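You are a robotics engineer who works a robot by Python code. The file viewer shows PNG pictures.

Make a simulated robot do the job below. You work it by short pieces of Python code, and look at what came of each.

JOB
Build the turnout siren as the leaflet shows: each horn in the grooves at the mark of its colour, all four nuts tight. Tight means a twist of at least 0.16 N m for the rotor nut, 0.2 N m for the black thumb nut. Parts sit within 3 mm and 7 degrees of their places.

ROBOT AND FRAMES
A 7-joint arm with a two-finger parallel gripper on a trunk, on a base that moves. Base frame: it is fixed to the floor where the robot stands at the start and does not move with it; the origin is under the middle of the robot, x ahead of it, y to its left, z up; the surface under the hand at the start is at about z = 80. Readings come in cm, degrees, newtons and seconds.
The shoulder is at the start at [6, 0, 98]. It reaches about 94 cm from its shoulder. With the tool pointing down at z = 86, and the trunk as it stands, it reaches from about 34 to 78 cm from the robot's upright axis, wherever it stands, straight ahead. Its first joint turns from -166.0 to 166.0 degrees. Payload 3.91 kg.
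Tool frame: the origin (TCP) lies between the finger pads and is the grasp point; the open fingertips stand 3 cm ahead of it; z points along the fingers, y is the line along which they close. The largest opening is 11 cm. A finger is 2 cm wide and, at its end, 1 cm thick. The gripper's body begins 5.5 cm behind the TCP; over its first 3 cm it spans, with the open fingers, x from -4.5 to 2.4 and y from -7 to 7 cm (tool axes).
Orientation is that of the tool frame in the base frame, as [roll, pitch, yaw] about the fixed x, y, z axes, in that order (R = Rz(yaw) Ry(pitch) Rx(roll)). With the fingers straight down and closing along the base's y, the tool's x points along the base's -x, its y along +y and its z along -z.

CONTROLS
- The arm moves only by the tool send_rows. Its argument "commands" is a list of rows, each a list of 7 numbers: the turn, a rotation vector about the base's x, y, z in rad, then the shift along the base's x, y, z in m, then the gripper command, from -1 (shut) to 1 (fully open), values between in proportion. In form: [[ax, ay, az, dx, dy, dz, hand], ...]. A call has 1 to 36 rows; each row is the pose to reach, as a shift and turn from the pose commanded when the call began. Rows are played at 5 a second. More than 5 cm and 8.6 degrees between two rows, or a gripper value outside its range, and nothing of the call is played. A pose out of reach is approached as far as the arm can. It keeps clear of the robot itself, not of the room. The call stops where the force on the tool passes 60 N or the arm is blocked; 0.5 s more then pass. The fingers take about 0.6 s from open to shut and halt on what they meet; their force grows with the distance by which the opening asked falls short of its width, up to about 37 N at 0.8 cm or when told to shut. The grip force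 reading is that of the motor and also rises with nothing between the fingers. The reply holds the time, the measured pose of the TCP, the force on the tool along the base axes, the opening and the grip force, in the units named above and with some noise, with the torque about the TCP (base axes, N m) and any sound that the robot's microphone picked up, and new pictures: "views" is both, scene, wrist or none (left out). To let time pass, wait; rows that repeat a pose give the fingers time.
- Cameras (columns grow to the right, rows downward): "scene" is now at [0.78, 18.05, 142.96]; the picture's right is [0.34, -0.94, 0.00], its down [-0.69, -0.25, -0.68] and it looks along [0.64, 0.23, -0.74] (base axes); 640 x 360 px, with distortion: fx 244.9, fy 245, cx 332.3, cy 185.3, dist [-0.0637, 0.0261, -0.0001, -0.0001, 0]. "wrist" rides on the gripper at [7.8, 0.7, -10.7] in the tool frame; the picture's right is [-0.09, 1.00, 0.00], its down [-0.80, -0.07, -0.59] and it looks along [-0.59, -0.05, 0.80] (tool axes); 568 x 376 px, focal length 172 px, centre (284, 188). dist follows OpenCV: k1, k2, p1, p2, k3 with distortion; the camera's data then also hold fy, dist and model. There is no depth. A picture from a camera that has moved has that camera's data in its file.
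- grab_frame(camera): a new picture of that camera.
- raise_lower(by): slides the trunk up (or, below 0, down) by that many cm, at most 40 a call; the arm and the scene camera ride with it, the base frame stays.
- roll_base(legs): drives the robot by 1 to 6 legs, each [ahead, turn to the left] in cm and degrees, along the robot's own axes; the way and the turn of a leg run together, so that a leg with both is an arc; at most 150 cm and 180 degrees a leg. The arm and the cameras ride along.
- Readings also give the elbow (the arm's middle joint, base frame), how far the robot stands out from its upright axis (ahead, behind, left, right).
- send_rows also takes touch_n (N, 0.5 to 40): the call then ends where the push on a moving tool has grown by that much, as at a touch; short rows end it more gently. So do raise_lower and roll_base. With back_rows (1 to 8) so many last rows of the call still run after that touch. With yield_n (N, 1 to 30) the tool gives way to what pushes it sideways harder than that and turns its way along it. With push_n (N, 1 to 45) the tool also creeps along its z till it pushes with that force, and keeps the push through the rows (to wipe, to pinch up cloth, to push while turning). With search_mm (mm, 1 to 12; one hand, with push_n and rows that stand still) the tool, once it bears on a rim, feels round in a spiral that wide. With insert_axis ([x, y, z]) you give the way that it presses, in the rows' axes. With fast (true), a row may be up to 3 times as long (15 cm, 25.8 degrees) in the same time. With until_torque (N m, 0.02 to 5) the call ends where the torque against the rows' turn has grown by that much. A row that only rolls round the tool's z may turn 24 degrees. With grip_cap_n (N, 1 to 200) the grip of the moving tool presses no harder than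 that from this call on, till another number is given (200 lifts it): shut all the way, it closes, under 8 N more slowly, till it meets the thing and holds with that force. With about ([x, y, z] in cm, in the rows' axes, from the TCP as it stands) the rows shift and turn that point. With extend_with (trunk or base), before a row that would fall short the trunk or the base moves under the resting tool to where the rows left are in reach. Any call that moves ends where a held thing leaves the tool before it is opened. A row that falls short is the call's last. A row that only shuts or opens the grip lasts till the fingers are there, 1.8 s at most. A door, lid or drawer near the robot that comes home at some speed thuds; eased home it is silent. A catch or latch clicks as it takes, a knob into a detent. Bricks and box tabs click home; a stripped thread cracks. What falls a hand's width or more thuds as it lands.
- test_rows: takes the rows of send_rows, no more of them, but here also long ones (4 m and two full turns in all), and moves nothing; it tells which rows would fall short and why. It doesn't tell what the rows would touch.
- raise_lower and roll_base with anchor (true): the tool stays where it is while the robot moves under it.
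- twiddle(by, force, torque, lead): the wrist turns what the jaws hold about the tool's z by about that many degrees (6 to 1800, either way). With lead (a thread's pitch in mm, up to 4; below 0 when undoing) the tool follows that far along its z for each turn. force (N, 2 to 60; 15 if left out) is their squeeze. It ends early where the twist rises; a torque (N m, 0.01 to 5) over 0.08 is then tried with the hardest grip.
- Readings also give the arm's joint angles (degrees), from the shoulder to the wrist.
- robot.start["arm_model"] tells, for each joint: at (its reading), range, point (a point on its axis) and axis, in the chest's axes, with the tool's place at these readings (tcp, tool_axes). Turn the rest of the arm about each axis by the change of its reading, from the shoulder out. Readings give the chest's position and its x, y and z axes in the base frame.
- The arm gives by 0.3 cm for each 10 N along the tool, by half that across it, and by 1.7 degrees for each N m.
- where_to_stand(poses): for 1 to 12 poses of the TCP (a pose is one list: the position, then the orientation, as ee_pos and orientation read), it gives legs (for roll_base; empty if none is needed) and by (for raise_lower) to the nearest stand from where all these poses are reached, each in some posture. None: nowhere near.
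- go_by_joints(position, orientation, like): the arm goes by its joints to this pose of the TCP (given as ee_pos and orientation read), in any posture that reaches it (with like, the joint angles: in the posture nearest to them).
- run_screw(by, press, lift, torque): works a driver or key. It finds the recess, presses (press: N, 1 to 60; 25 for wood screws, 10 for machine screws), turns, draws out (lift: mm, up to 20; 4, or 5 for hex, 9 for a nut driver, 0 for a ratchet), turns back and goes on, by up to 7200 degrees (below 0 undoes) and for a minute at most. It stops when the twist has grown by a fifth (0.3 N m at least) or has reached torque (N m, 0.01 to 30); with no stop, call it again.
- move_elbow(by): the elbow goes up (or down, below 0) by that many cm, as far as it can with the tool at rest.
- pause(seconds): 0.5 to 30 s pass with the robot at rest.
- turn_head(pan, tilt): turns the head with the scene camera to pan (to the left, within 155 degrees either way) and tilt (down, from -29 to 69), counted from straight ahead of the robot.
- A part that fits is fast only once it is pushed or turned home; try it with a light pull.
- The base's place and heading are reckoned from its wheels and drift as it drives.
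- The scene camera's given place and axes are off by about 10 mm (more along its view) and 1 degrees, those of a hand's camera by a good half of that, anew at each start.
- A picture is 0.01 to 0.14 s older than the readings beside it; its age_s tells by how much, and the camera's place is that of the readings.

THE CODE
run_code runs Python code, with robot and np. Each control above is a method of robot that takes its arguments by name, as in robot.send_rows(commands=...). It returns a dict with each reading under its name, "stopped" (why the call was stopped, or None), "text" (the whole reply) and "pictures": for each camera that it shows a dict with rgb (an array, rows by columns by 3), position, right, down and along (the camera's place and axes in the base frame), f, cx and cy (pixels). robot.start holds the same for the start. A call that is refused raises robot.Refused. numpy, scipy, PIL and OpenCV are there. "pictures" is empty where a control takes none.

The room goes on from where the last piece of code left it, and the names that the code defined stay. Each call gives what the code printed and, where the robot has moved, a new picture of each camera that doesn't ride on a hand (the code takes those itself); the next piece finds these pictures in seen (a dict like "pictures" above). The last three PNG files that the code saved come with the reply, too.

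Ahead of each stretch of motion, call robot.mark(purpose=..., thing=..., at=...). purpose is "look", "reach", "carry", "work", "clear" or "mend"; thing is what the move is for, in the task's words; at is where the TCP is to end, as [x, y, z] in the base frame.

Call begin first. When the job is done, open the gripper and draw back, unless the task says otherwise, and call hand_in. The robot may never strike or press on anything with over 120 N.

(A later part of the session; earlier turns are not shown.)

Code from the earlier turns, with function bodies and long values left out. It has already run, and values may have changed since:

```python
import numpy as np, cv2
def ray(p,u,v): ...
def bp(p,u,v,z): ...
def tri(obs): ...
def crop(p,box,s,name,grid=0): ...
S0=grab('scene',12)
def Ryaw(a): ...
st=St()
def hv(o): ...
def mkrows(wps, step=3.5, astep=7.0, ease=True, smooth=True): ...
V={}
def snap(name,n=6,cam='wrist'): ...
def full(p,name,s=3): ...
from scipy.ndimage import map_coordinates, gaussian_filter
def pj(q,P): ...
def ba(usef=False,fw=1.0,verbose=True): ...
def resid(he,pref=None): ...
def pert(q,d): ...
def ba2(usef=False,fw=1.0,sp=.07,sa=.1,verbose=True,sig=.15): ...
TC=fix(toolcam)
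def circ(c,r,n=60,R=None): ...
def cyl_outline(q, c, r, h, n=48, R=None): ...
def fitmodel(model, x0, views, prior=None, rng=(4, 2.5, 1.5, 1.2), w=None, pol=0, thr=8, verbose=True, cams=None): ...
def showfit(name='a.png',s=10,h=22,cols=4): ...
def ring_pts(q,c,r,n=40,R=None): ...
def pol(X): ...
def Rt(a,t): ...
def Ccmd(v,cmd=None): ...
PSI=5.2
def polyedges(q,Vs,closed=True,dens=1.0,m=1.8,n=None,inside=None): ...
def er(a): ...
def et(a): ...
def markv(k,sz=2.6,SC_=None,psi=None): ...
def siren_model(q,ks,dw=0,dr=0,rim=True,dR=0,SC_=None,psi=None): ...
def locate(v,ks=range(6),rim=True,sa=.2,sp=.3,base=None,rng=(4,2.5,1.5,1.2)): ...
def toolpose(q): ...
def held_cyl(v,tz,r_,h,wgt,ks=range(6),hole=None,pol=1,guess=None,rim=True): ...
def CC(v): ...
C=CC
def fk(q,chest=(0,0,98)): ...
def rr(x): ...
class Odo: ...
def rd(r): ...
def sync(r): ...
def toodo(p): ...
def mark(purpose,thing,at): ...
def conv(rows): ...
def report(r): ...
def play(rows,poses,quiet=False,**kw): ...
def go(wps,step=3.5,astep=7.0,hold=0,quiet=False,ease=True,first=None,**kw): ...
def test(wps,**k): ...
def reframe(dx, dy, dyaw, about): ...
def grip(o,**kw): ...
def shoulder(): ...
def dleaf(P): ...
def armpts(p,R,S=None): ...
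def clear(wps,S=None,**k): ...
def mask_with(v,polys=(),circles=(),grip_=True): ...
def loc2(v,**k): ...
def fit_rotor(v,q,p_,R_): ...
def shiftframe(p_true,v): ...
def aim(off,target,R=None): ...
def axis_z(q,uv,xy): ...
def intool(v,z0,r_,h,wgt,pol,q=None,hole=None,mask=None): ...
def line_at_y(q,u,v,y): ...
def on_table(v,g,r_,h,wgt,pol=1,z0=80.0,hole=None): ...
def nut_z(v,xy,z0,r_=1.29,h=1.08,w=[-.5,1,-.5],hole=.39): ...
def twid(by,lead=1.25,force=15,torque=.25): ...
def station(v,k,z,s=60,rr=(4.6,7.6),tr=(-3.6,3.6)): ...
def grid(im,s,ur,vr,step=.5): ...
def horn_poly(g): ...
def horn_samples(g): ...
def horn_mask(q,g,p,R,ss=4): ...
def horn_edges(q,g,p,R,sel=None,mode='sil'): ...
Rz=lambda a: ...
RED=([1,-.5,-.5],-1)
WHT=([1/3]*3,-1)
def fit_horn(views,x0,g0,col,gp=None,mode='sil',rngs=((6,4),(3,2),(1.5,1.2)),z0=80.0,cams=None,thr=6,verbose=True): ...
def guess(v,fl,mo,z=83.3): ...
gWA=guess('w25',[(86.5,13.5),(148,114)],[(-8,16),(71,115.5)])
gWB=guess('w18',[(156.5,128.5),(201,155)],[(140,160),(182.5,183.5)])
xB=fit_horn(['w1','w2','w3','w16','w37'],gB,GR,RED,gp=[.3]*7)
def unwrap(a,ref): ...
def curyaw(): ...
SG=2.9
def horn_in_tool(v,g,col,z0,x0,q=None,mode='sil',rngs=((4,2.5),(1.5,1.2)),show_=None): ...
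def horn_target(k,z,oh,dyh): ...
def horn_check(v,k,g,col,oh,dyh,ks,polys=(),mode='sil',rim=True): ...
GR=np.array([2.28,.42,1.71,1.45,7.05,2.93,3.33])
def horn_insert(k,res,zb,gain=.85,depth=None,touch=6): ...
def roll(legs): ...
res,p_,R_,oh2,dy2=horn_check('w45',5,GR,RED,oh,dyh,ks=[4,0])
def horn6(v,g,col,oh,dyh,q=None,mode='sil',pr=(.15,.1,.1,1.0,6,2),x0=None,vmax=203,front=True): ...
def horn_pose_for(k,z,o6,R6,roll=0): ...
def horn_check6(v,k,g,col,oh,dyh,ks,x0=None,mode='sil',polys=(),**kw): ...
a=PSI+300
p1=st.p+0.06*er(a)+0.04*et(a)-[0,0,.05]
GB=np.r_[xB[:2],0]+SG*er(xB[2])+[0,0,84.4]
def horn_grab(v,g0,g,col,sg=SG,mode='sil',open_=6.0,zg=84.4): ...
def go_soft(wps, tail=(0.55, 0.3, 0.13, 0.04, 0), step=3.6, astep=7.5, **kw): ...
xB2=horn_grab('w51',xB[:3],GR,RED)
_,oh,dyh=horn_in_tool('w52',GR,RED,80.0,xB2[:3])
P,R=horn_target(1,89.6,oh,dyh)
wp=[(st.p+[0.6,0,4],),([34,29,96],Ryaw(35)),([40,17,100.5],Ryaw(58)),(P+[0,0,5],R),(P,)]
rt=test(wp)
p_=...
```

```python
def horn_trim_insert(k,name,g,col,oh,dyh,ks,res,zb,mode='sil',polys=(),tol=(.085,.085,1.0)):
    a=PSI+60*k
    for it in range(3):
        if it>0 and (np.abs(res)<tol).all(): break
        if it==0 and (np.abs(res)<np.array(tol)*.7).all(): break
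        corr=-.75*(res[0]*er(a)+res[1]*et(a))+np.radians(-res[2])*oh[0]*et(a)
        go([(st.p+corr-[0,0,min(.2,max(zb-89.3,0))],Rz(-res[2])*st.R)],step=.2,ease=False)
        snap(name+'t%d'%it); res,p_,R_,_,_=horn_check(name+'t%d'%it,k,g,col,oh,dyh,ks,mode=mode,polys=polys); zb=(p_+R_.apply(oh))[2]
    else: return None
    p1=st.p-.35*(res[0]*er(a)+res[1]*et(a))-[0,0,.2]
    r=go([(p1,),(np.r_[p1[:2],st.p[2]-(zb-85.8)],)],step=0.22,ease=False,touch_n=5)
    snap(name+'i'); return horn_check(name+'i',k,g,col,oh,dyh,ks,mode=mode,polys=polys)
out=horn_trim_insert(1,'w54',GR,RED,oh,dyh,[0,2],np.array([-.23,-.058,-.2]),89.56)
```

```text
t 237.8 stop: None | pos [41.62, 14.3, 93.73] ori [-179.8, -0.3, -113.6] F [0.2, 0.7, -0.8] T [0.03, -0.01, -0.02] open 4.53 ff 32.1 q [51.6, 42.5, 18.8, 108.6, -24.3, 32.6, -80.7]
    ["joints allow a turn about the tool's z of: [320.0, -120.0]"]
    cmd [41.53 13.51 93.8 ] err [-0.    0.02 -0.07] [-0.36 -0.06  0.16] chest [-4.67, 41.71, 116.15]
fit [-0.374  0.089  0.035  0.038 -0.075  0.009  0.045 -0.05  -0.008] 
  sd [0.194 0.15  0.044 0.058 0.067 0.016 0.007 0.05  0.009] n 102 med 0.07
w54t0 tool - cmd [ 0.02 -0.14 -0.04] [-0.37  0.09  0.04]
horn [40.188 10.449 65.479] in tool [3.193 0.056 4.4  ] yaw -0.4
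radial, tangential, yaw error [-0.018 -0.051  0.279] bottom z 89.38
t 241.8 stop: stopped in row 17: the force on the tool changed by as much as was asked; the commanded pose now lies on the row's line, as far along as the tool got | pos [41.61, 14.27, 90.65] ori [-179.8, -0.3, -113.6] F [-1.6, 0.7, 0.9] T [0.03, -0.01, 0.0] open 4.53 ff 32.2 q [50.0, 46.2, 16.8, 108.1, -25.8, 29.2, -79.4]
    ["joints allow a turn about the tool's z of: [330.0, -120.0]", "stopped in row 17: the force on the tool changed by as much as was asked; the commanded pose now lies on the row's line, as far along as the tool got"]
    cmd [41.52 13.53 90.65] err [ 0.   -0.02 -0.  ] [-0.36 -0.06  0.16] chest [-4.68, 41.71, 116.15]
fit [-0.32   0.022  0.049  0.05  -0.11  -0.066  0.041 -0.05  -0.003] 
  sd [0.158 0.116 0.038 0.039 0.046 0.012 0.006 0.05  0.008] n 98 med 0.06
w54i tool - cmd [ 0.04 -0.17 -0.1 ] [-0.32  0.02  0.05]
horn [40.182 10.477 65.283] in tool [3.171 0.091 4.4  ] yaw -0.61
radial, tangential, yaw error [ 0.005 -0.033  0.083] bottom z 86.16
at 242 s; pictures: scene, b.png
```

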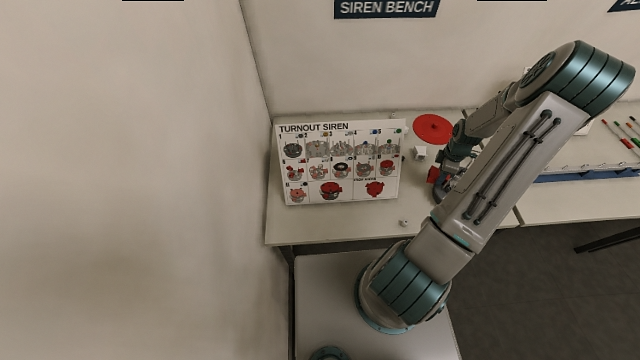

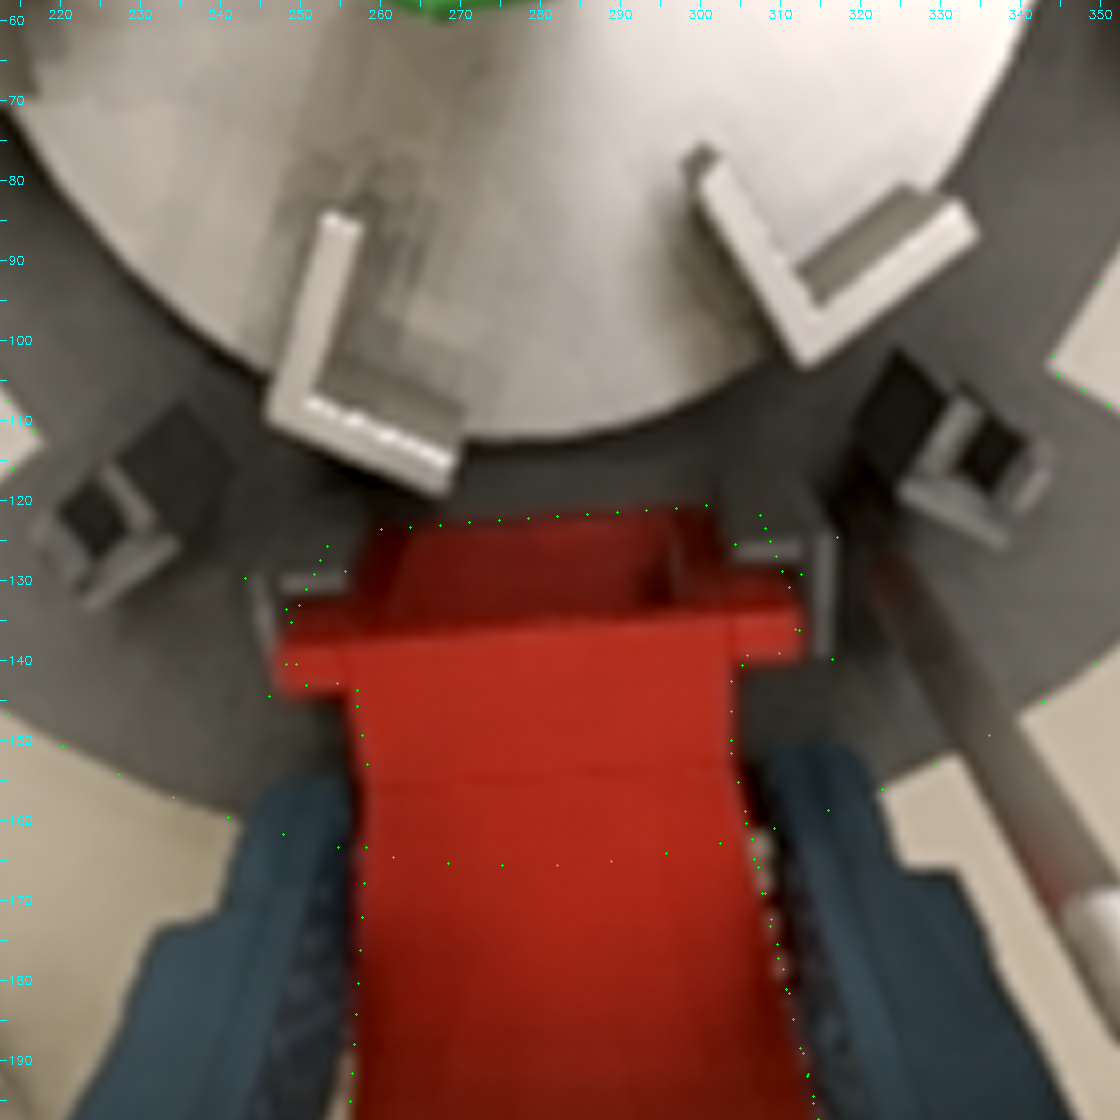

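```python
shiftframe(out[1],'w54i')
for v in V:
    if 'mask' in V[v]: V[v]['mask']=None
for v in('w50',): loc2(v,ks=[0,4,1])
GW=np.array([2.28,.42,1.71,1.45,4.85,2.42,3.33])
xWA=fit_horn(['w17','w38','w45','w50'],gWA,GW,WHT,gp=[.05,.05,.05,.1,.3,.3,.05],mode='top',rngs=((3,2),(2,1.5),(1.2,1.2)),thr=4); showfit('a.png',4,50,4)
def onplane(q,uv,ax,val): r_=ray(q,*uv); return (q['position']+r_*(val-q['position'][ax])/r_[ax]).round(1)
for uv in [(140,229),(149,216),(415,202),(432,216),(127,250),(441,238),(61,352),(517,337),(100,290)]: print(uv,onplane(TC,uv,0,2.4),onplane(TC,uv,2,-5.5))
print('table corners',tri([(C('w9'),107.5,91),(C('w12'),81,94.5),(C('w24'),92,124),(C('w35'),449,130.5)]))
for v,pts in(('w17',[(470,3),(460,40),(447,92),(435,138)]),('w16',[(424,10),(416,60),(409,100)]),('w43',[(565,10),(527,100),(488,195)])): print(v,[bp(C(v),*p,80).round(1).tolist() for p in pts])
crop(V['w17'],(380,0,520,160),7,'b.png',10)
```

```text
fit [-0.16   0.14   0.132  0.029  0.021 -0.074  0.051  0.    -0.011] 
  sd [0.209 0.166 0.045 0.076 0.095 0.019 0.01  0.014 0.012] n 129 med 0.09
w50 tool - cmd [ 0.02  0.   -0.07] [-0.16  0.14  0.13]
fit [55.589 14.992 -6.006  2.361  0.431  1.741  1.287  5.041  2.579  3.19 ] 
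  sd [0.014 0.014 0.214 0.039 0.022 0.013 0.076 0.02  0.017 0.01 ] n 144 med 0.14
(140, 229) [ 2.4 -5.6 -6.3] [ 1.6 -6.6 -5.5]
(149, 216) [ 2.4 -5.7 -5.5] [ 2.4 -5.7 -5.5]
(415, 202) [ 2.4  5.6 -5.7] [ 2.2  5.8 -5.5]
(432, 216) [ 2.4  5.8 -6.5] [ 1.3  6.9 -5.5]
(127, 250) [ 2.4 -5.4 -7.3] [ 0.  -8.3 -5.5]
(441, 238) [ 2.4  5.4 -7.4] [-0.4  8.  -5.5]
(61, 352) [  2.4  -4.9 -10. ] [-20.5 -30.4  -5.5]
(517, 337) [ 2.4  5.2 -9.9] [-19.1  24.4  -5.5]
(100, 290) [ 2.4 -5.2 -8.6] [ -4.3 -13.   -5.5]
table corners (array([ 24.60333149, -16.00171139,  79.64317849]), [array([-0.3,  0.3]), array([-0.6, -0.1]), array([-0.4, -0.1]), array([-1. , -0.2])])
w17 [[58.0, 77.8, 80.0], [63.1, 78.0, 80.0], [72.3, 78.4, 80.0], [83.3, 78.9, 80.0]]
w16 [[29.7, 77.4, 80.0], [37.4, 77.6, 80.0], [45.3, 77.7, 80.0]]
w43 [[26.0, 76.4, 80.0], [33.0, 76.7, 80.0], [46.4, 77.3, 80.0]]
at 242 s; pictures: a.png, b.png
```

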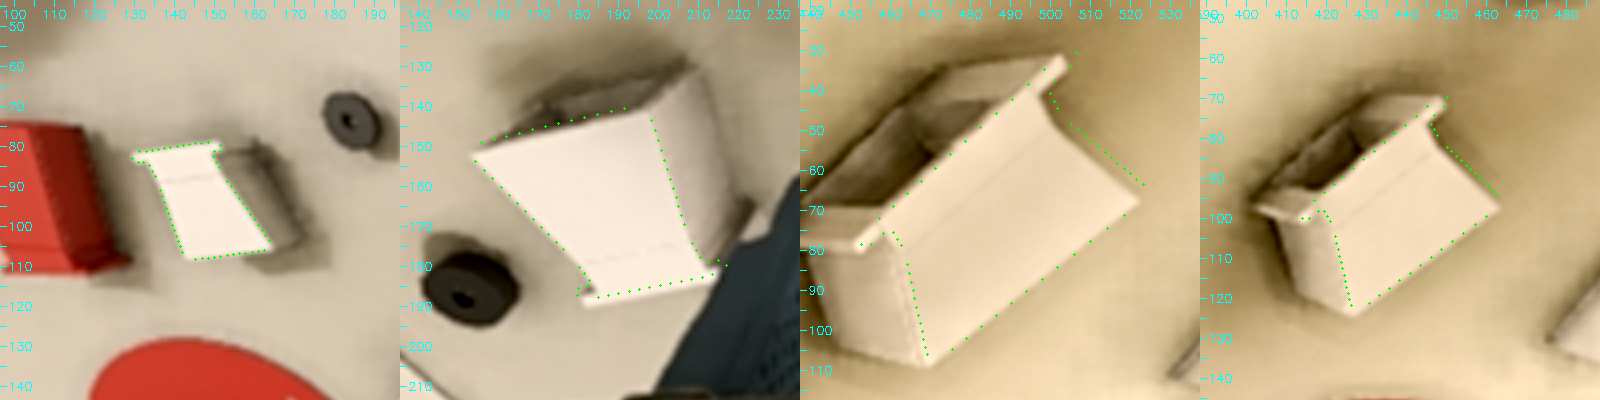

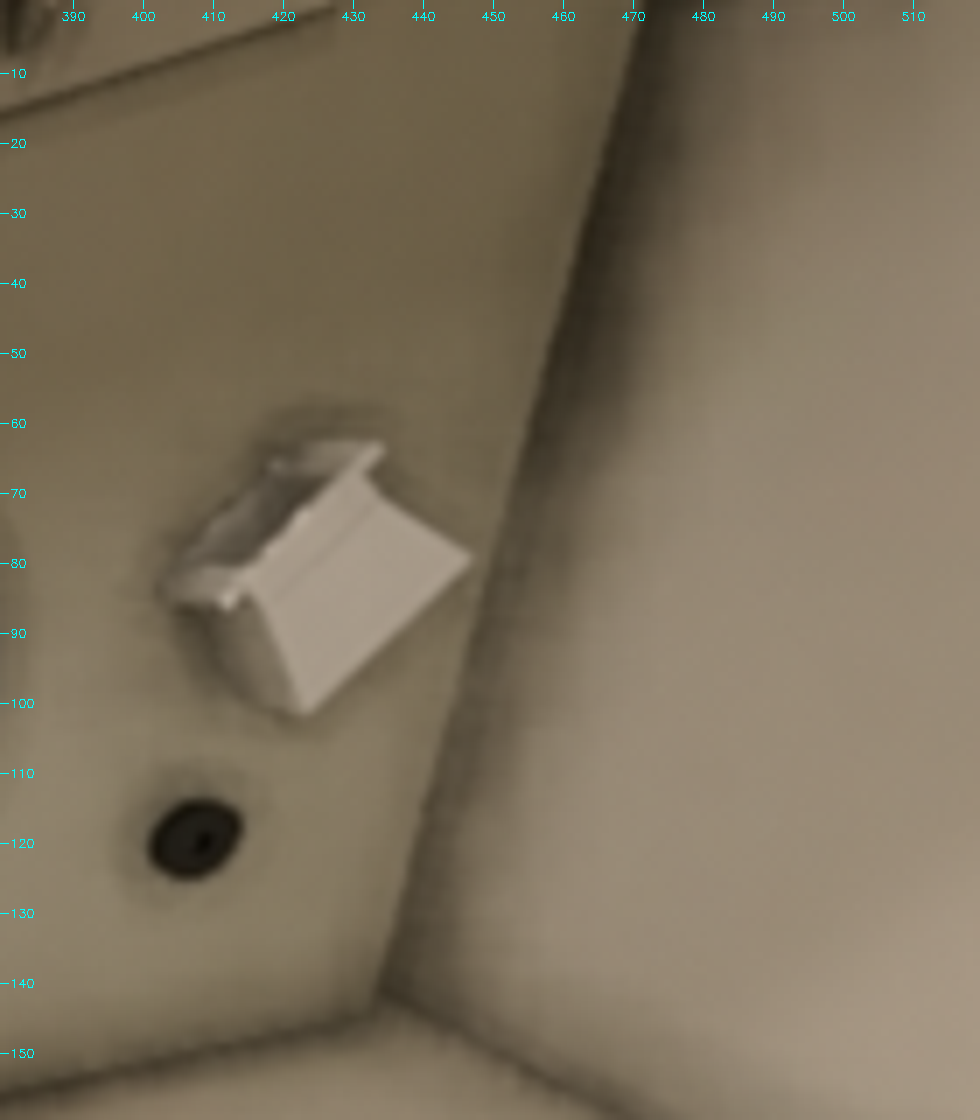

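```python
def darkline(v,a,b,n=14,rng=7):
    a=np.array(a,float);b=np.array(b,float);d=(b-a)/np.linalg.norm(b-a);N=np.array([-d[1],d[0]]);out=[]
    I=gaussian_filter(V[v]['f32'].mean(2),1.0)
    for s in np.linspace(0,1,n):
        t=np.arange(-rng,rng,.25);xy=a+s*(b-a)+t[:,None]*N;pr=map_coordinates(I,[xy[:,1],xy[:,0]],order=1);pr=pr-np.linspace(pr[0],pr[-1],len(pr));out.append(xy[pr.argmin()])
    return np.array(out)
def az_line(v,pts):
    q=C(v) if 'dist' not in V[v] else V[v]; r=np.array([ray(q,*p) for p in pts]); an=np.degrees(np.arctan2(r[:,1],r[:,0])); return q['position'][:2],np.median(an),an.std()
V['S0']=S0
Ls=[az_line('w17',darkline('w17',(445,147),(560,207))),az_line('w15',darkline('w15',(540,193),(565,206))),az_line('w0',darkline('w0',(540,221),(566,236))),az_line('w18',darkline('w18',(540,165),(565,162)))[0:3]]
for L in Ls[:3]: print(L)
def inter(L1,L2):
    t=np.linalg.solve(np.c_[er(L1[1])[:2],-er(L2[1])[:2]],L2[0]-L1[0]); return L1[0]+t[0]*er(L1[1])[:2]
print(inter(Ls[0],Ls[1]),inter(Ls[0],Ls[2]))
L=az_line('S0',darkline('S0',(248,10),(265,100))); print(L,inter(Ls[0],L))
# skirting line on the floor
for v,pts in(('w1',[(486,0),(424,80)]),('w2',[(360,141),(566,90)]),('w3',[(345,118),(566,57)]),('w4',[(352,84),(486,0)])):
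    print(v,[[bp(C(v),*p,z).round(1).tolist()[:2] for z in(8,)] for p in pts])
crop({'rgb':np.clip((V['w3']['f32']/255)**.6*255,0,255).astype(np.uint8)},(320,20,568,160),6,'a.png',10)
```

```text
(array([58.75492969, 43.71061781]), np.float64(54.27807908806917), np.float64(0.05342278354623937))
(array([30.46783899,  7.26138522]), np.float64(53.024196748376), np.float64(0.13556773841686856))
(array([33.40392803, -4.53354934]), np.float64(58.747135657281504), np.float64(0.3003142529638796))
[76.76096651 68.74844964] [83.91332092 78.69397228]
(array([ 0.78, 18.05]), np.float64(36.31246694835065), np.float64(0.07106072685741109)) [84.60179857 79.65131719]
w1 [[[-26.7, 77.1]], [[5.6, 78.3]]]
w2 [[[-4.8, 76.0]], [[-112.7, 74.7]]]
w3 [[[2.0, 77.6]], [[-105.6, 75.8]]]
w4 [[[4.1, 78.7]], [[-49.9, 76.8]]]
at 242 s; pictures: a.png
```

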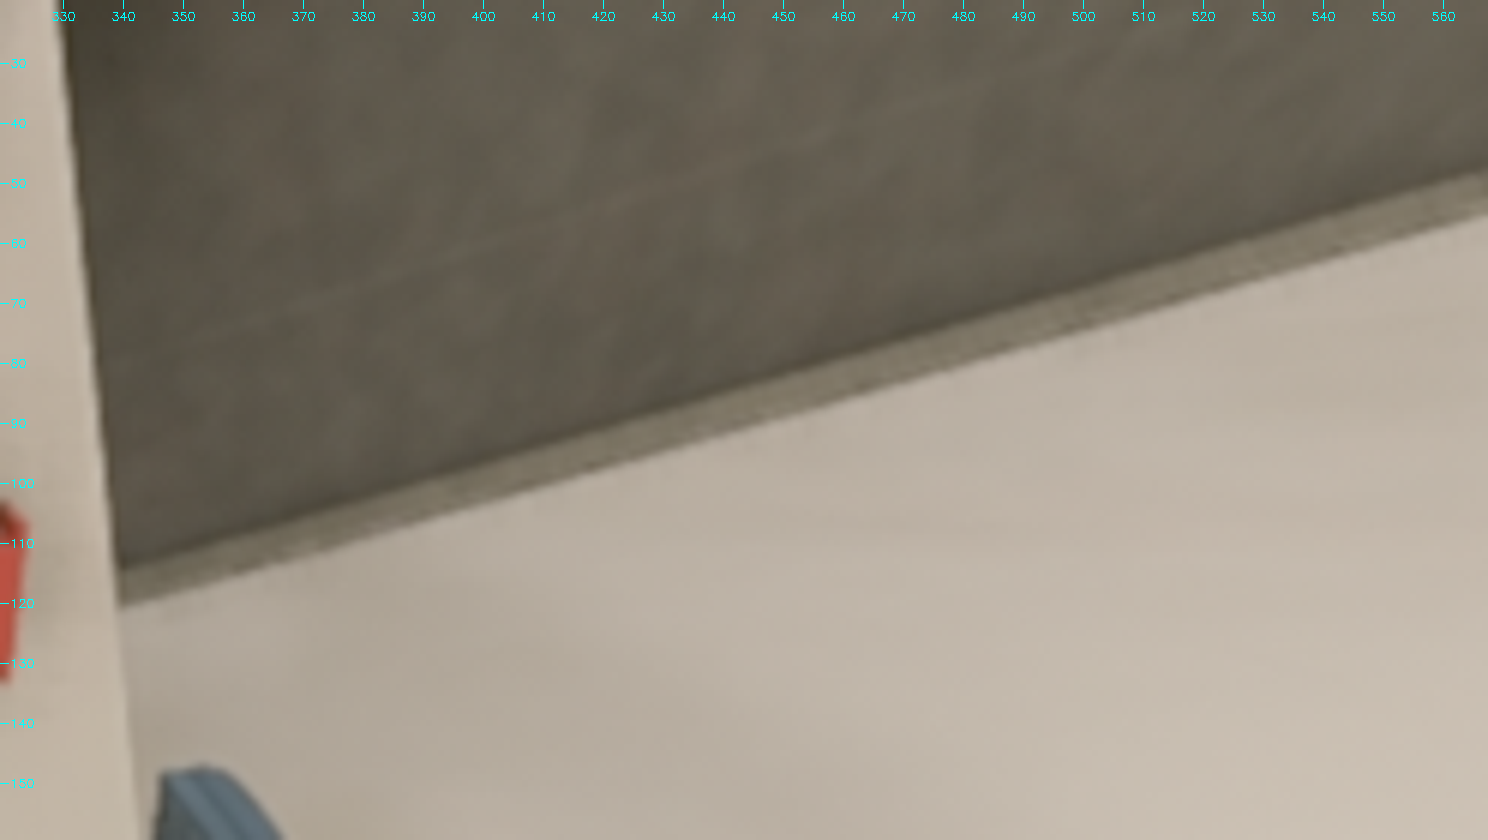

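```python
mark('clear','red horn',st.p+[0,0,8])
r=grip(5.5)
GWA=np.r_[xWA[:2],0]+2.8*er(-5)+[0,0,84.4]
wp=[(st.p+[0,0,4.2],),(st.p+[2,0,8.3],Ryaw(55),6),([53,13.5,96],Ryaw(15)),(GWA+[0,0,4.2],Ryaw(-5),6.4)]
clear(wp+[(GWA,)]); rt=test(wp+[(GWA,)])
mark('reach','white horn',GWA)
r=go(wp,step=3); snap('w55'); full(V['w55'],'b.png')
xWA=fit_horn(['w55'],[55.58,15.0,-5],GW,WHT,gp=[.05,.05,.05,.1,.3,.3,.01],mode='top',rngs=((4,3),(2,1.5),(1.2,1.2)),thr=3); showfit('a.png',10,42)
```

```text
t 242.4 stop: None | pos [41.61, 14.26, 90.64] ori [-179.8, -0.3, -113.6] F [-0.2, 0.6, 0.0] T [0.01, 0.04, 0.0] open 5.53 ff 0.0 q [50.1, 46.2, 16.8, 108.1, -25.8, 29.2, -79.4]
    ['mean force: [-0.15, 0.09, 0.33]', "joints allow a turn about the tool's z of: [330.0, -120.0]"]
    cmd [41.56 13.36 90.55] err [ 0.   -0.03  0.09] [-0.36 -0.06  0.16] chest [-4.67, 41.7, 116.15]
14 rows; reach 49.0 63.8 {'leaflet': (7.0, 'hand', [49.0, 13.0, 97.0]), 'leftwall': (30.2, 'upper', [58.0, 15.0, 84.0]), 'backwall': (22.6, 'hand', [58.0, 15.0, 84.0])}
14 every row is in reach
t 245.8 stop: None | pos [58.44, 16.01, 88.55] ori [-180.0, -0.1, 175.3] F [0.3, 0.4, 0.2] T [0.01, 0.04, -0.02] open 6.43 ff 0.1 q [28.6, 61.8, 2.8, 72.8, -3.6, 45.6, -17.5]
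    ["joints allow a turn about the tool's z of: [220.0, -180.0]"]
    cmd [58.38 14.75 88.6 ] err [ 0.03  0.21 -0.05] [ 0.01  0.1  -0.1 ] chest [-4.67, 41.71, 116.15]
fit [55.393 14.929 -6.178  2.085  0.479  1.524  1.362  5.112  2.343  3.33 ] 
  sd [0.01  0.026 0.316 0.031 0.019 0.025 0.082 0.017 0.026 0.01 ] n 47 med 0.09
at 246 s; pictures: scene, b.png, a.png
```

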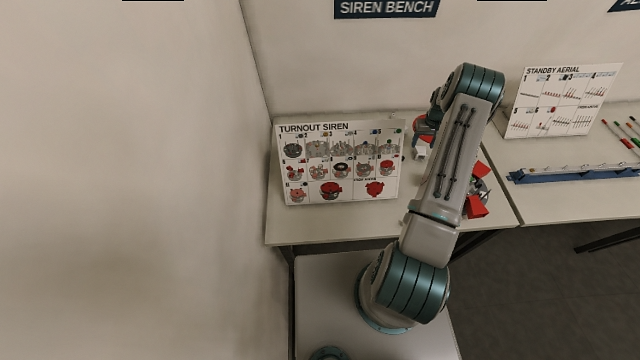

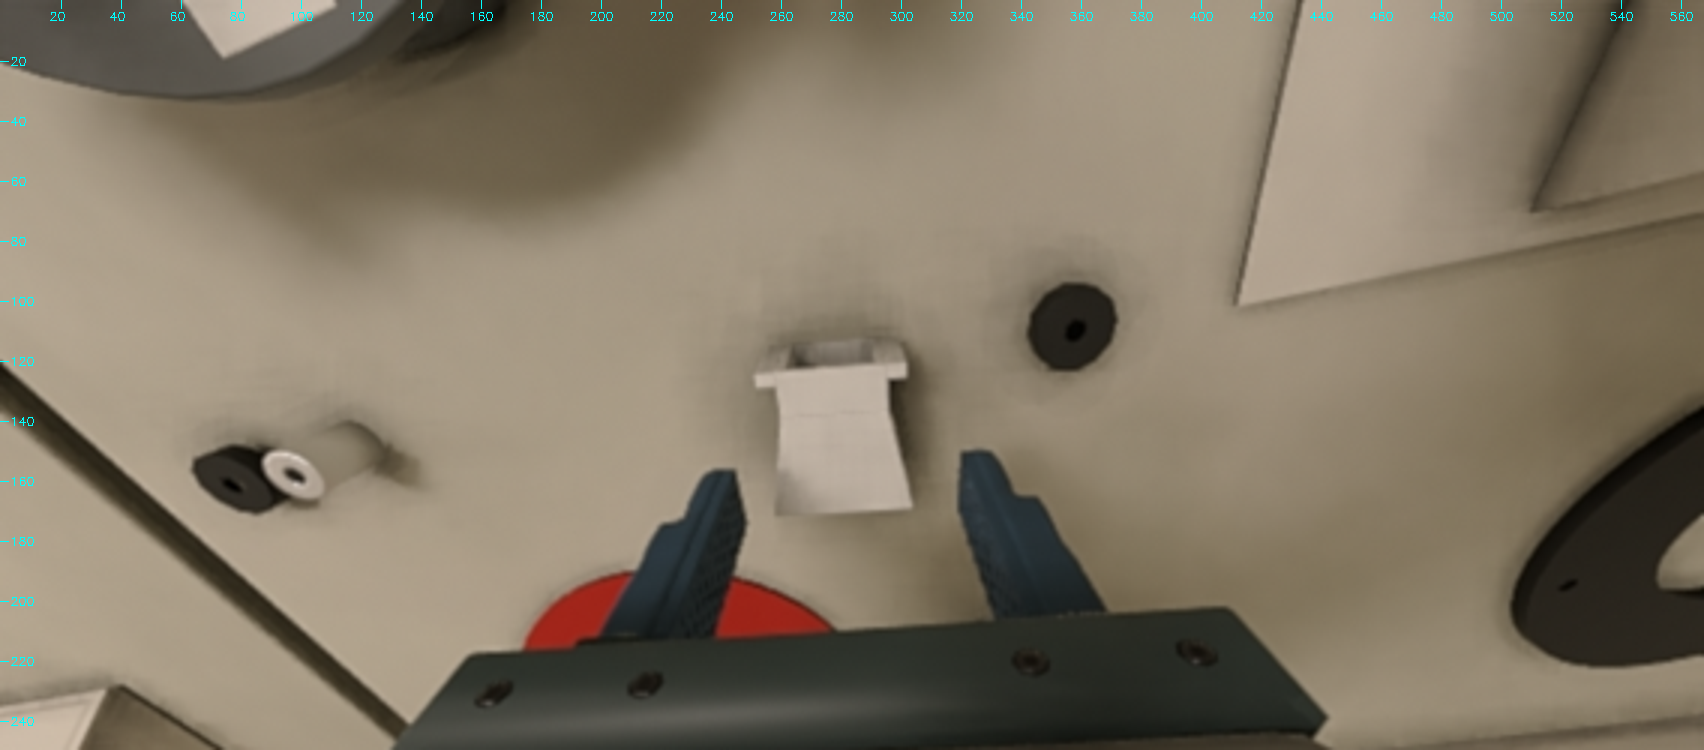

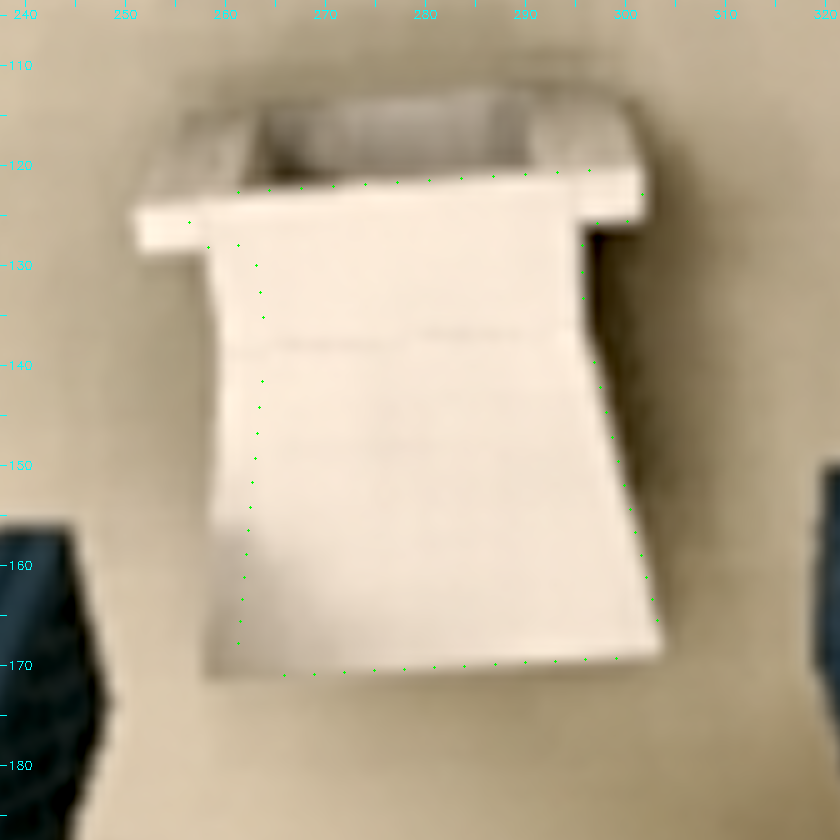

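```python
WHT=([0,.3,.7],-1)
g0=guess('w55',[(251,124),(301.7,120)],[(257.7,171.3),(303.8,169)],83.33)
xWA=fit_horn(['w55'],g0,GW,WHT,gp=[.05,.05,.05,.1,.3,.3,.01],mode='top',rngs=((2,1.5),(1.2,1.2)),thr=3); GW=xWA[3:].copy()
xWA=horn_grab('w55',xWA[:3],GW,WHT,sg=2.8,mode='top')
snap('w56'); _,oh,dyh=horn_in_tool('w56',GW,WHT,80.0,xWA[:3],mode='top'); showfit('b.png',8,55)
```

```text
w55 [55.38 14.69 83.33] 5.08 [np.float64(4.64), np.float64(5.02)]
fit [55.374 14.702 -5.762  2.326  0.476  1.748  1.431  5.113  2.531  3.33 ] 
  sd [0.011 0.012 0.243 0.026 0.018 0.011 0.073 0.018 0.026 0.01 ] n 53 med 0.11
fit [55.374 14.702 -5.753  2.326  0.476  1.748  1.431  5.113  2.531  3.33 ] 
  sd [0.007 0.012 0.218 0.001 0.001 0.001 0.001 0.001 0.001 0.001] n 53 med 0.11
t 247.9 stop: None | pos [58.05, 15.36, 84.35] ori [-179.8, -0.2, 175.0] F [-0.1, 0.4, -0.6] T [-0.01, -0.02, 0.01] open 6.05 ff 0.0 q [28.9, 66.2, 2.6, 71.2, -3.6, 42.8, -17.6]
    ["joints allow a turn about the tool's z of: [220.0, -180.0]"]
    cmd [58.16 14.42 84.4 ] err [-0.15 -0.11 -0.05] [-0.18  0.22  0.35] chest [-4.66, 41.71, 116.15]
t 248.7 stop: None | pos [58.08, 15.35, 84.35] ori [-179.9, -0.2, 175.0] F [0.7, 0.8, -0.7] T [0.0, 0.03, 0.01] open 4.33 ff 30.1 q [28.9, 66.3, 2.6, 71.1, -3.6, 42.8, -17.6]
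    ['mean force: [-0.19, 0.06, 0.16]', "joints allow a turn about the tool's z of: [220.0, -180.0]"]
    cmd [58.16 14.42 84.4 ] err [-0.12 -0.12 -0.05] [-0.08  0.21  0.35] chest [-4.66, 41.7, 116.15]
horn [55.404 14.792 -7.651] in tool [2.779 0.093 4.4  ] yaw -1.9
at 249 s; pictures: scene, a.png, b.png
```

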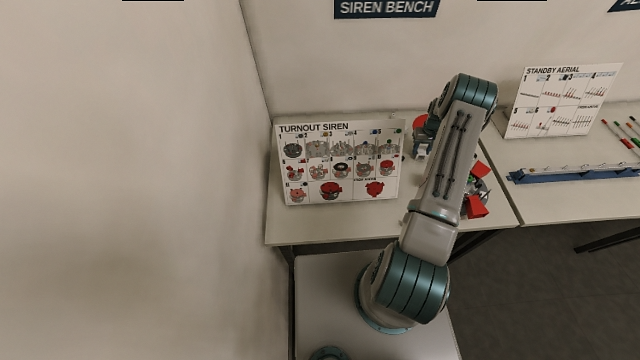

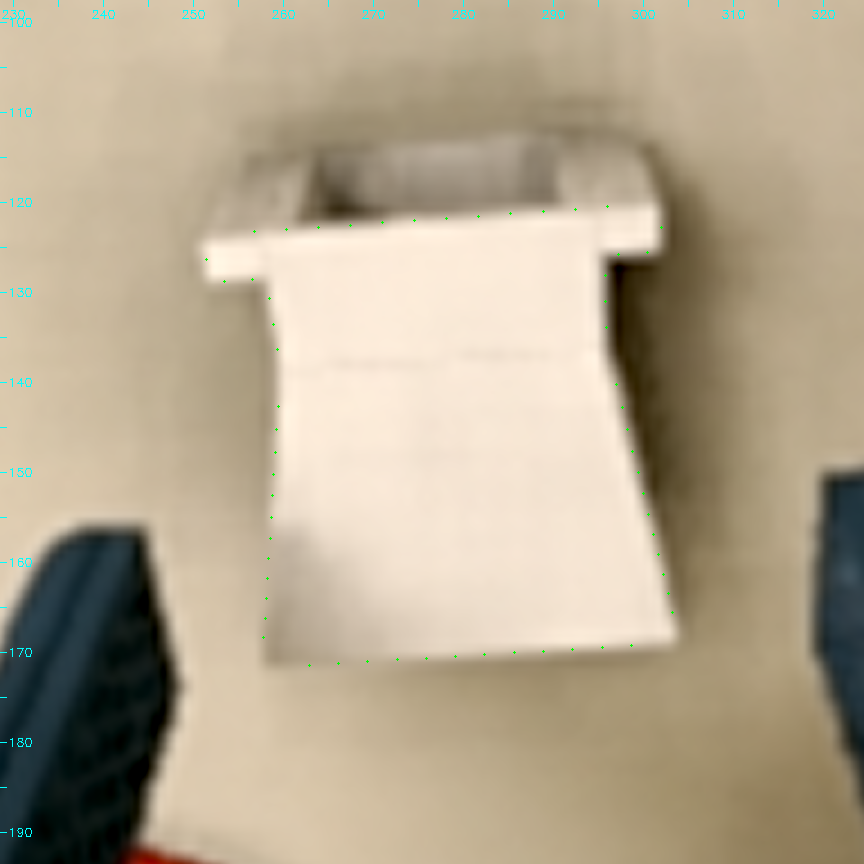

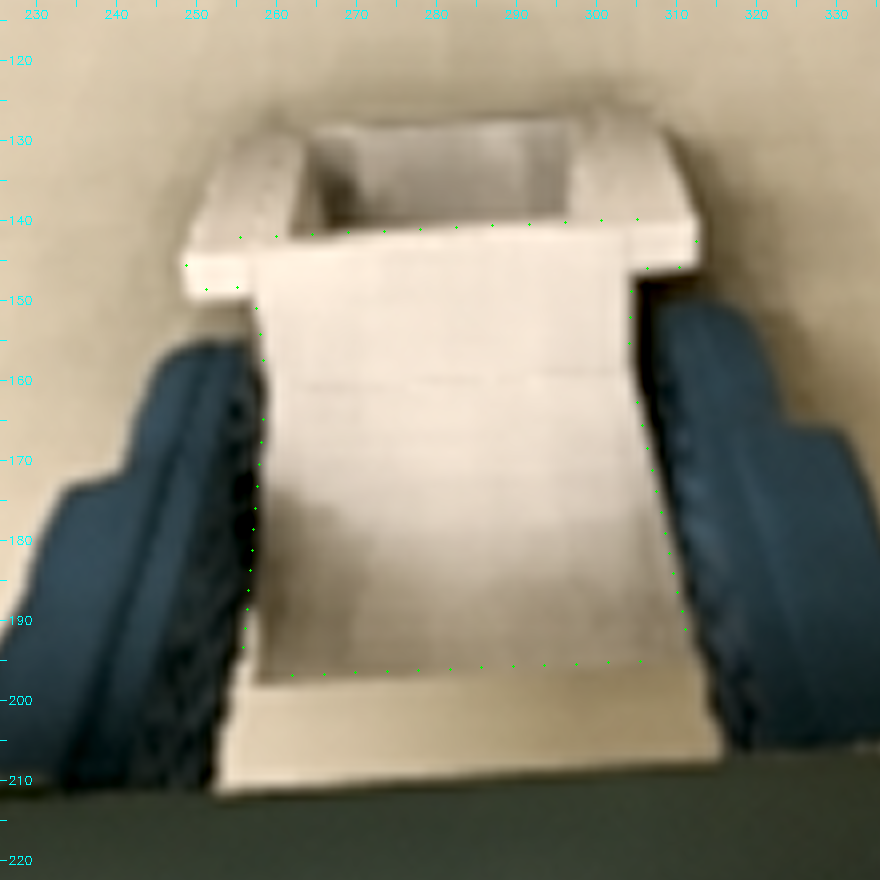

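```python
oh=np.array([2.72,0.03,4.38]); dyh=-0.6
GWs=np.array([2.31,.46,1.74,1.43,5.1,2.53,3.33])
P,R=horn_target(0,89.6,oh,dyh)
wp=[(st.p+[0,0,4],),([54,10.5,98],Ryaw(0)),(P+[1.5,0.5,5],R),(P+[0,0,3],R),(P,)]
clear(wp); mark('carry','white horn',P-[0,0,3.5]); r=go_soft(wp); snap('w57'); full(V['w57'],'a.png')
RIN=5.835-.23
res,p_,R_,oh2,dy2=horn_check('w57',0,GWs,WHT,oh,dyh,[])
```

```text
10 rows; reach 56.8 63.4 {'leaflet': (8.6, 'fore', [58.0, 14.0, 86.0]), 'leftwall': (30.2, 'upper', [46.0, 6.0, 94.0]), 'backwall': (22.7, 'hand', [58.0, 14.0, 86.0])}
t 251.6 stop: None | pos [46.21, 7.19, 94.0] ori [-179.7, -0.2, -173.9] F [0.2, -0.4, -0.5] T [-0.01, -0.01, 0.03] open 4.33 ff 30.2 q [43.6, 48.9, 5.1, 90.3, -6.5, 41.1, -39.0]
    ["joints allow a turn about the tool's z of: [260.0, -170.0]"]
    cmd [46.1   6.13 93.98] err [0.01 0.09 0.02] [-0.32  0.17 -0.1 ] chest [-4.66, 41.7, 116.15]
fit [ 0.002  0.001 -0.    -0.012  0.     0.042  0.05  -0.05  -0.001] 
  sd [0.192 0.192 0.2   0.083 0.082 0.058 0.05  0.05  0.03 ] n 24 med 0.08
w57 tool - cmd [-0.01  0.    0.04] [ 0.  0. -0.]
horn [43.353  5.921  5.058] in tool [2.742 0.063 4.38 ] yaw -0.74
radial, tangential, yaw error [-0.015  0.034 -0.142] bottom z 89.64
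at 252 s; pictures: scene, a.png, b.png
```

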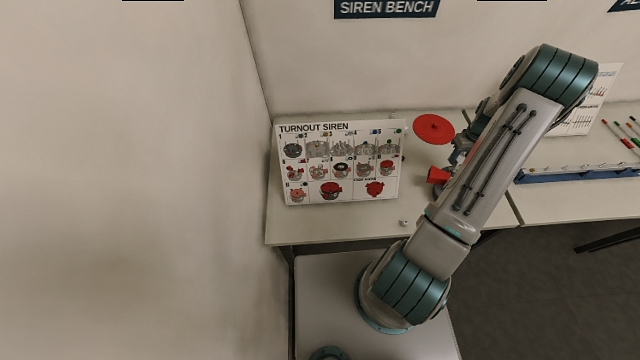

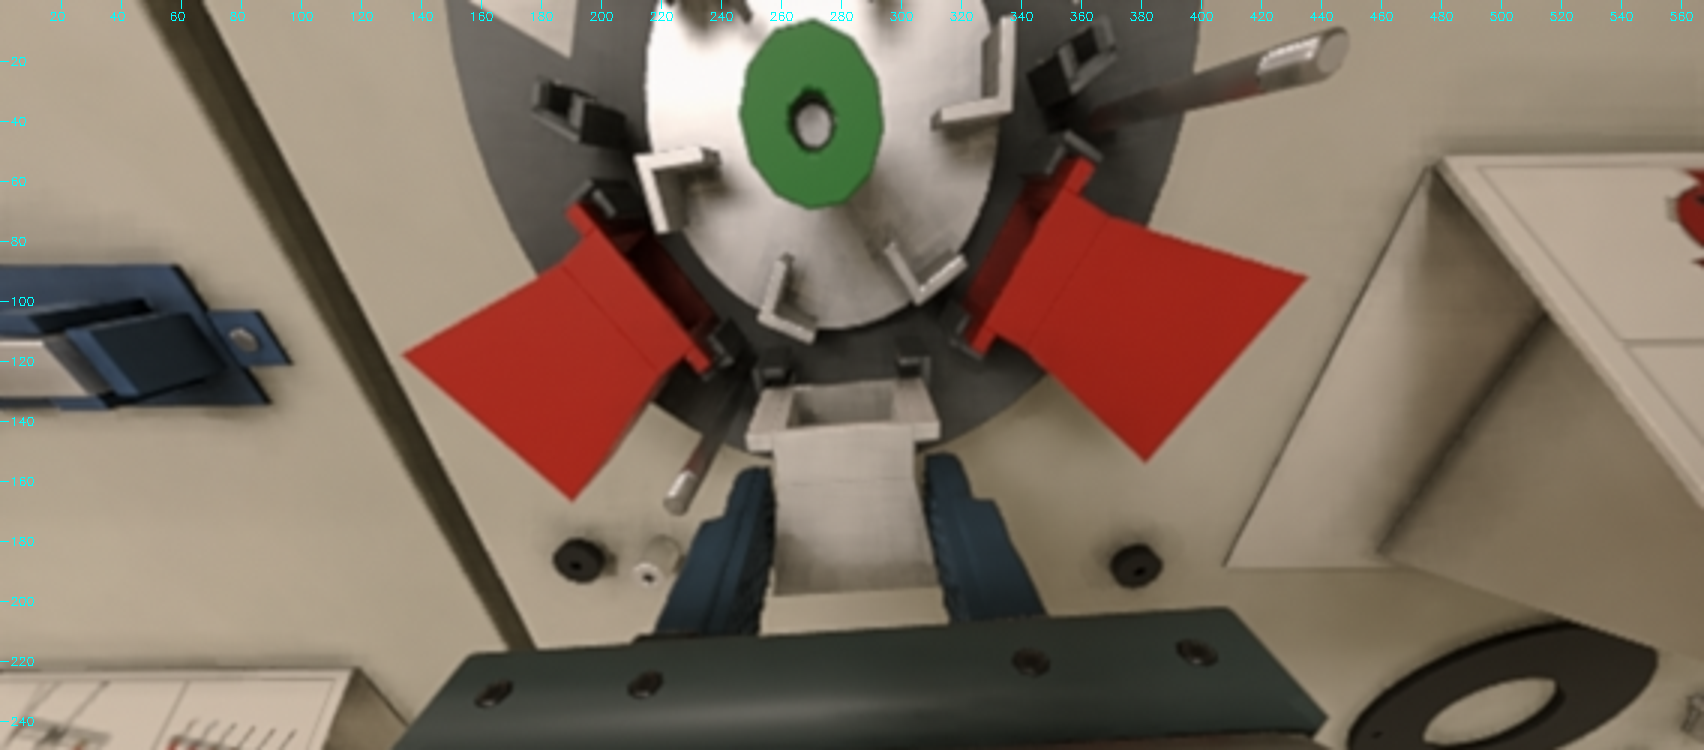

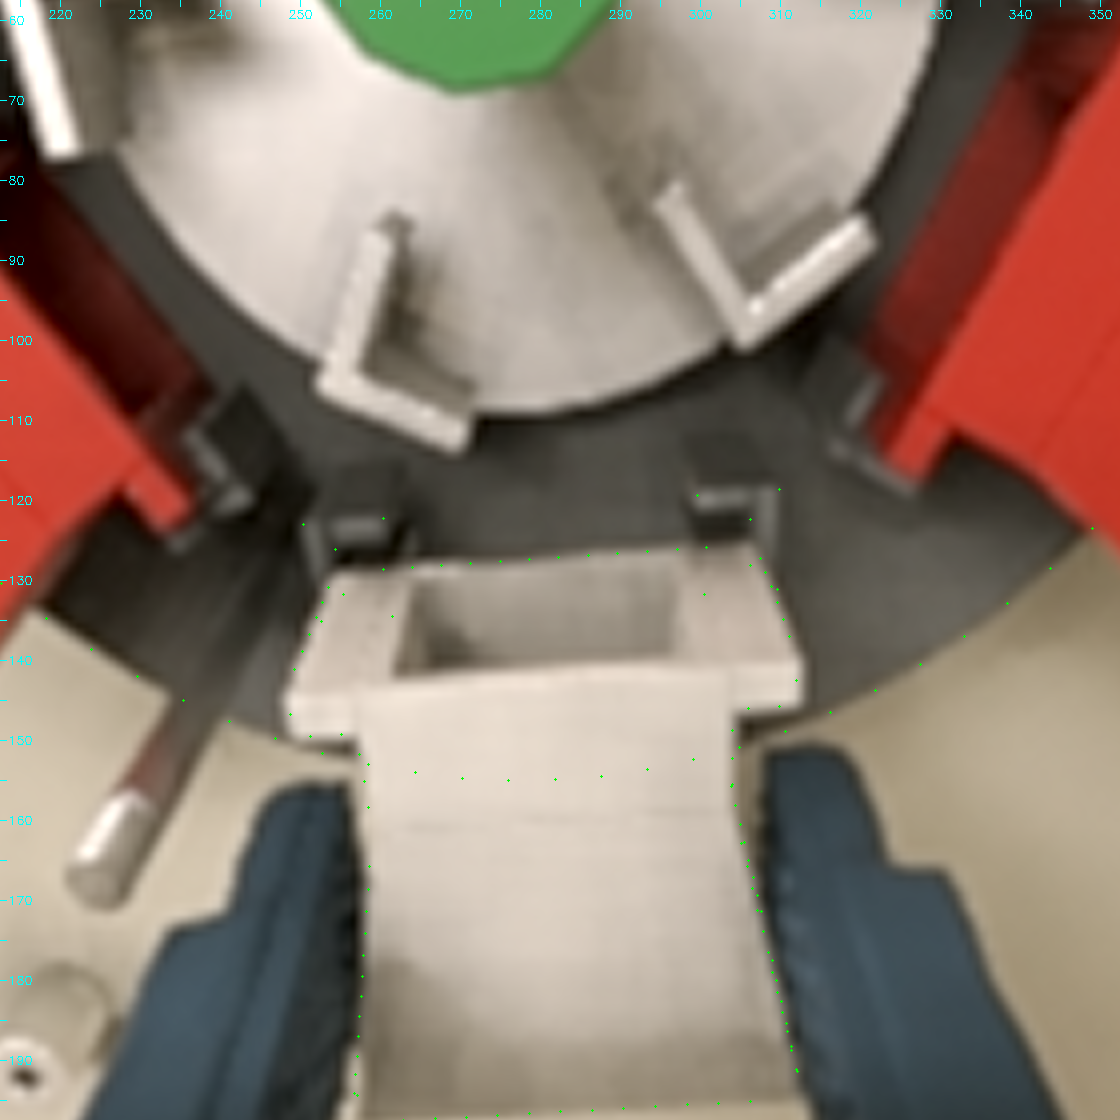

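```python
a=PSI; p1=st.p-.3*(res[0]*er(a)+res[1]*et(a))-[0,0,.25]
r=go([(p1,),(np.r_[p1[:2],st.p[2]-(89.64-85.8)],)],step=0.22,ease=False,touch_n=5)
snap('w58'); res,p_,R_,_,_=horn_check('w58',0,GWs,WHT,oh2,dy2,[])
```

```text
t 255.8 stop: stopped in row 18: the force on the tool changed by as much as was asked; the commanded pose now lies on the row's line, as far along as the tool got | pos [46.03, 7.17, 90.67] ori [-179.7, -0.2, -174.0] F [-0.6, -0.2, 1.7] T [0.04, -0.03, 0.0] open 4.32 ff 29.9 q [43.4, 52.5, 4.7, 89.8, -6.7, 37.9, -38.8]
    ["joints allow a turn about the tool's z of: [260.0, -170.0]", "stopped in row 18: the force on the tool changed by as much as was asked; the commanded pose now lies on the row's line, as far along as the tool got"]
    cmd [46.11  6.12 90.67] err [-0.17  0.08 -0.  ] [-0.32  0.17 -0.2 ] chest [-4.67, 41.71, 116.15]
fit [-0.002  0.012 -0.    -0.08  -0.007 -0.062  0.05  -0.05   0.001] 
  sd [0.193 0.195 0.2   0.076 0.075 0.048 0.05  0.05  0.03 ] n 22 med 0.11
w58 tool - cmd [-0.08 -0.01 -0.06] [-0.    0.01 -0.  ]
horn [43.32   5.931  4.445] in tool [2.709 0.088 4.38 ] yaw -1.35
radial, tangential, yaw error [-0.048  0.048 -0.755] bottom z 86.23
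at 256 s; pictures: scene, b.png
```

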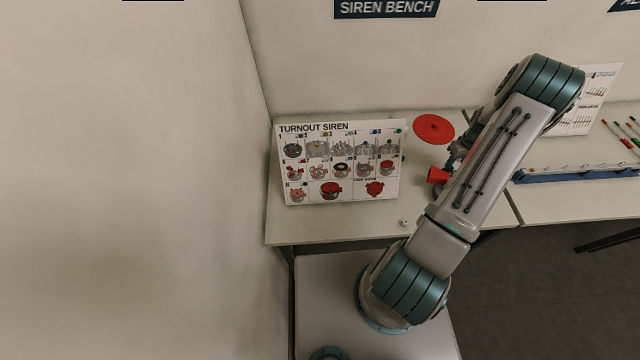

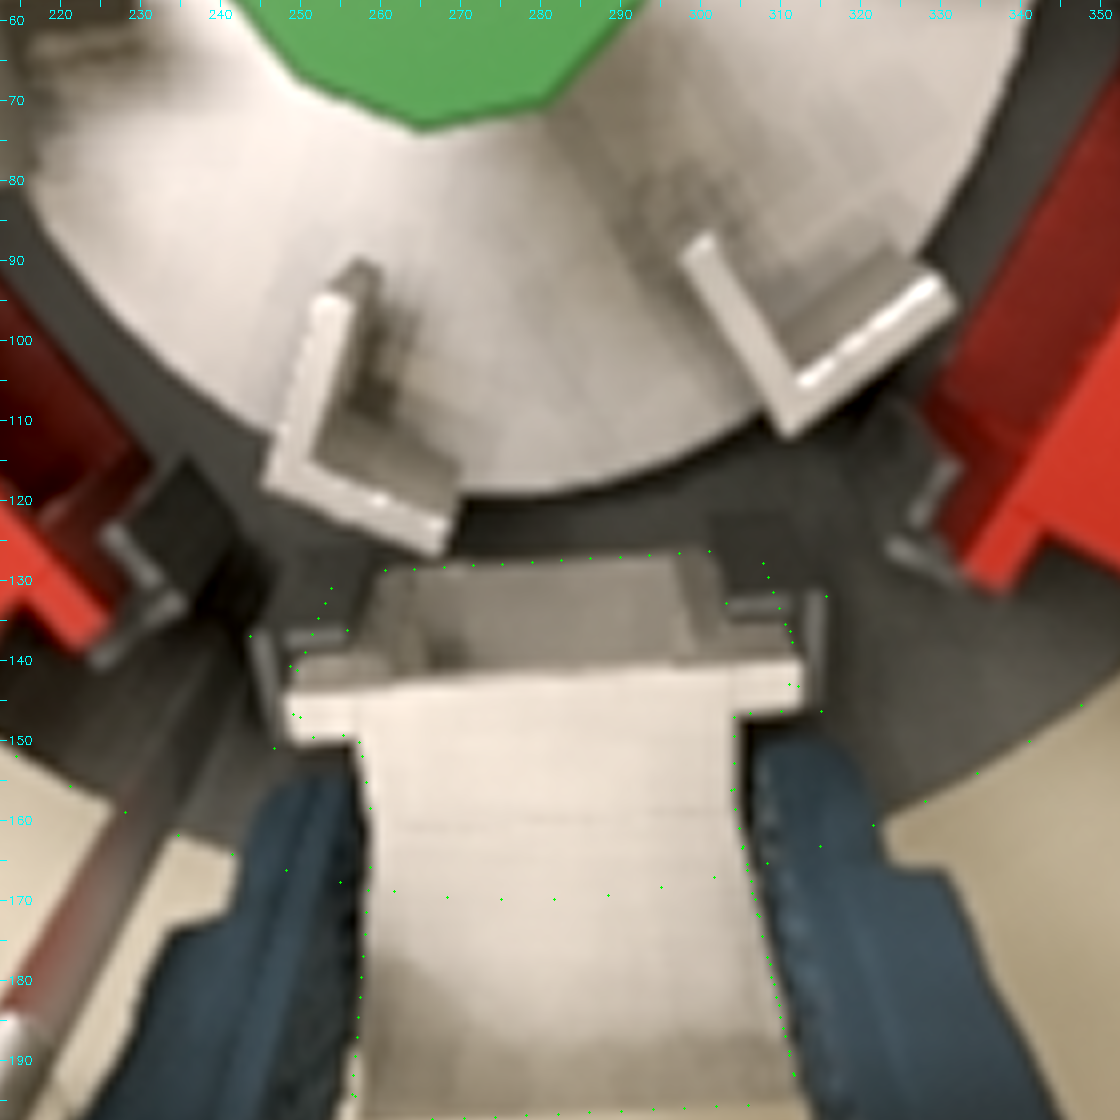

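```python
shiftframe(p_,'w58')
mark('clear','white horn',st.p+[0,0,8.5])
r=grip(5.3)
r=go([(st.p+[0,0,4.2],),(st.p+[0,0.5,8.7],Ryaw(0),6)],step=2.7)
snap('w59'); full(V['w59'],'a.png')
GWB=np.r_[gWB[:2],0]+2.8*er(gWB[2])+[0,0,84.4]
mark('reach','white horn',GWB)
r=roll([[6.5,0]]); print(shoulder())
wp=[([65,13,96],Ryaw(-30)),(GWB+[0,0,4.2],Ryaw(gWB[2]),6.4)]
clear(wp+[(GWB,)]); rt=test(wp+[(GWB,)])
r=go(wp,step=3); snap('w60'); full(V['w60'],'b.png')
```

```text
t 256.4 stop: None | pos [46.03, 7.16, 90.65] ori [-179.7, -0.3, -173.7] F [-0.5, 0.9, -1.0] T [0.05, 0.01, 0.05] open 5.34 ff 0.0 q [43.5, 52.5, 4.8, 89.8, -6.8, 37.9, -39.0]
    ['mean force: [-0.03, 0.03, -0.09]', "joints allow a turn about the tool's z of: [260.0, -170.0]"]
    cmd [46.02  6.12 90.61] err [-0.17  0.07  0.04] [-0.33  0.27  0.1 ] chest [-4.67, 41.7, 116.15]
t 258.1 stop: None | pos [45.99, 7.53, 99.16] ori [-179.9, 0.0, -179.6] F [-0.5, 0.3, -0.2] T [-0.04, 0.01, -0.01] open 6.01 ff 0.1 q [43.0, 43.2, 4.3, 91.1, -4.2, 45.8, -34.9]
    ["joints allow a turn about the tool's z of: [250.0, -170.0]"]
    cmd [46.02  6.62 99.31] err [-0.21 -0.06 -0.15] [-0.1 -0.   0. ] chest [-4.67, 41.69, 116.15]
t 259.3 stop: None | pos [52.6, 7.78, 99.19] ori [-179.9, 0.0, -179.6] F [-0.4, -0.1, -0.1] T [0.02, 0.0, -0.01] open 6.01 ff 0.1 q [43.0, 43.2, 4.4, 91.1, -4.2, 45.8, -34.9]
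[-4.81, 41.68, 2.7] -> [1.72, 42.16, 2.6]
[  7.82219216  41.57949788 116.3364    ]
11 rows; reach 57.4 68.2 {'leaflet': (7.0, 'fore', [72.0, 20.0, 84.0]), 'leftwall': (29.9, 'upper', [54.0, 7.0, 99.0]), 'backwall': (6.4, 'hand', [72.0, 20.0, 86.0])}
11 every row is in reach
t 261.9 stop: None | pos [71.68, 21.79, 88.48] ori [-179.9, -0.1, 125.2] F [0.5, 0.3, 0.0] T [-0.02, -0.05, 0.0] open 6.42 ff 0.1 q [16.2, 68.8, -8.6, 57.8, 9.9, 54.2, 32.0]
    ["joints allow a turn about the tool's z of: [160.0, -230.0]"]
    cmd [71.67 20.46 88.6 ] err [-0.07  0.18 -0.12] [0.03 0.14 0.07] chest [1.6, 42.02, 116.23]
at 262 s; pictures: scene, a.png, b.png
```

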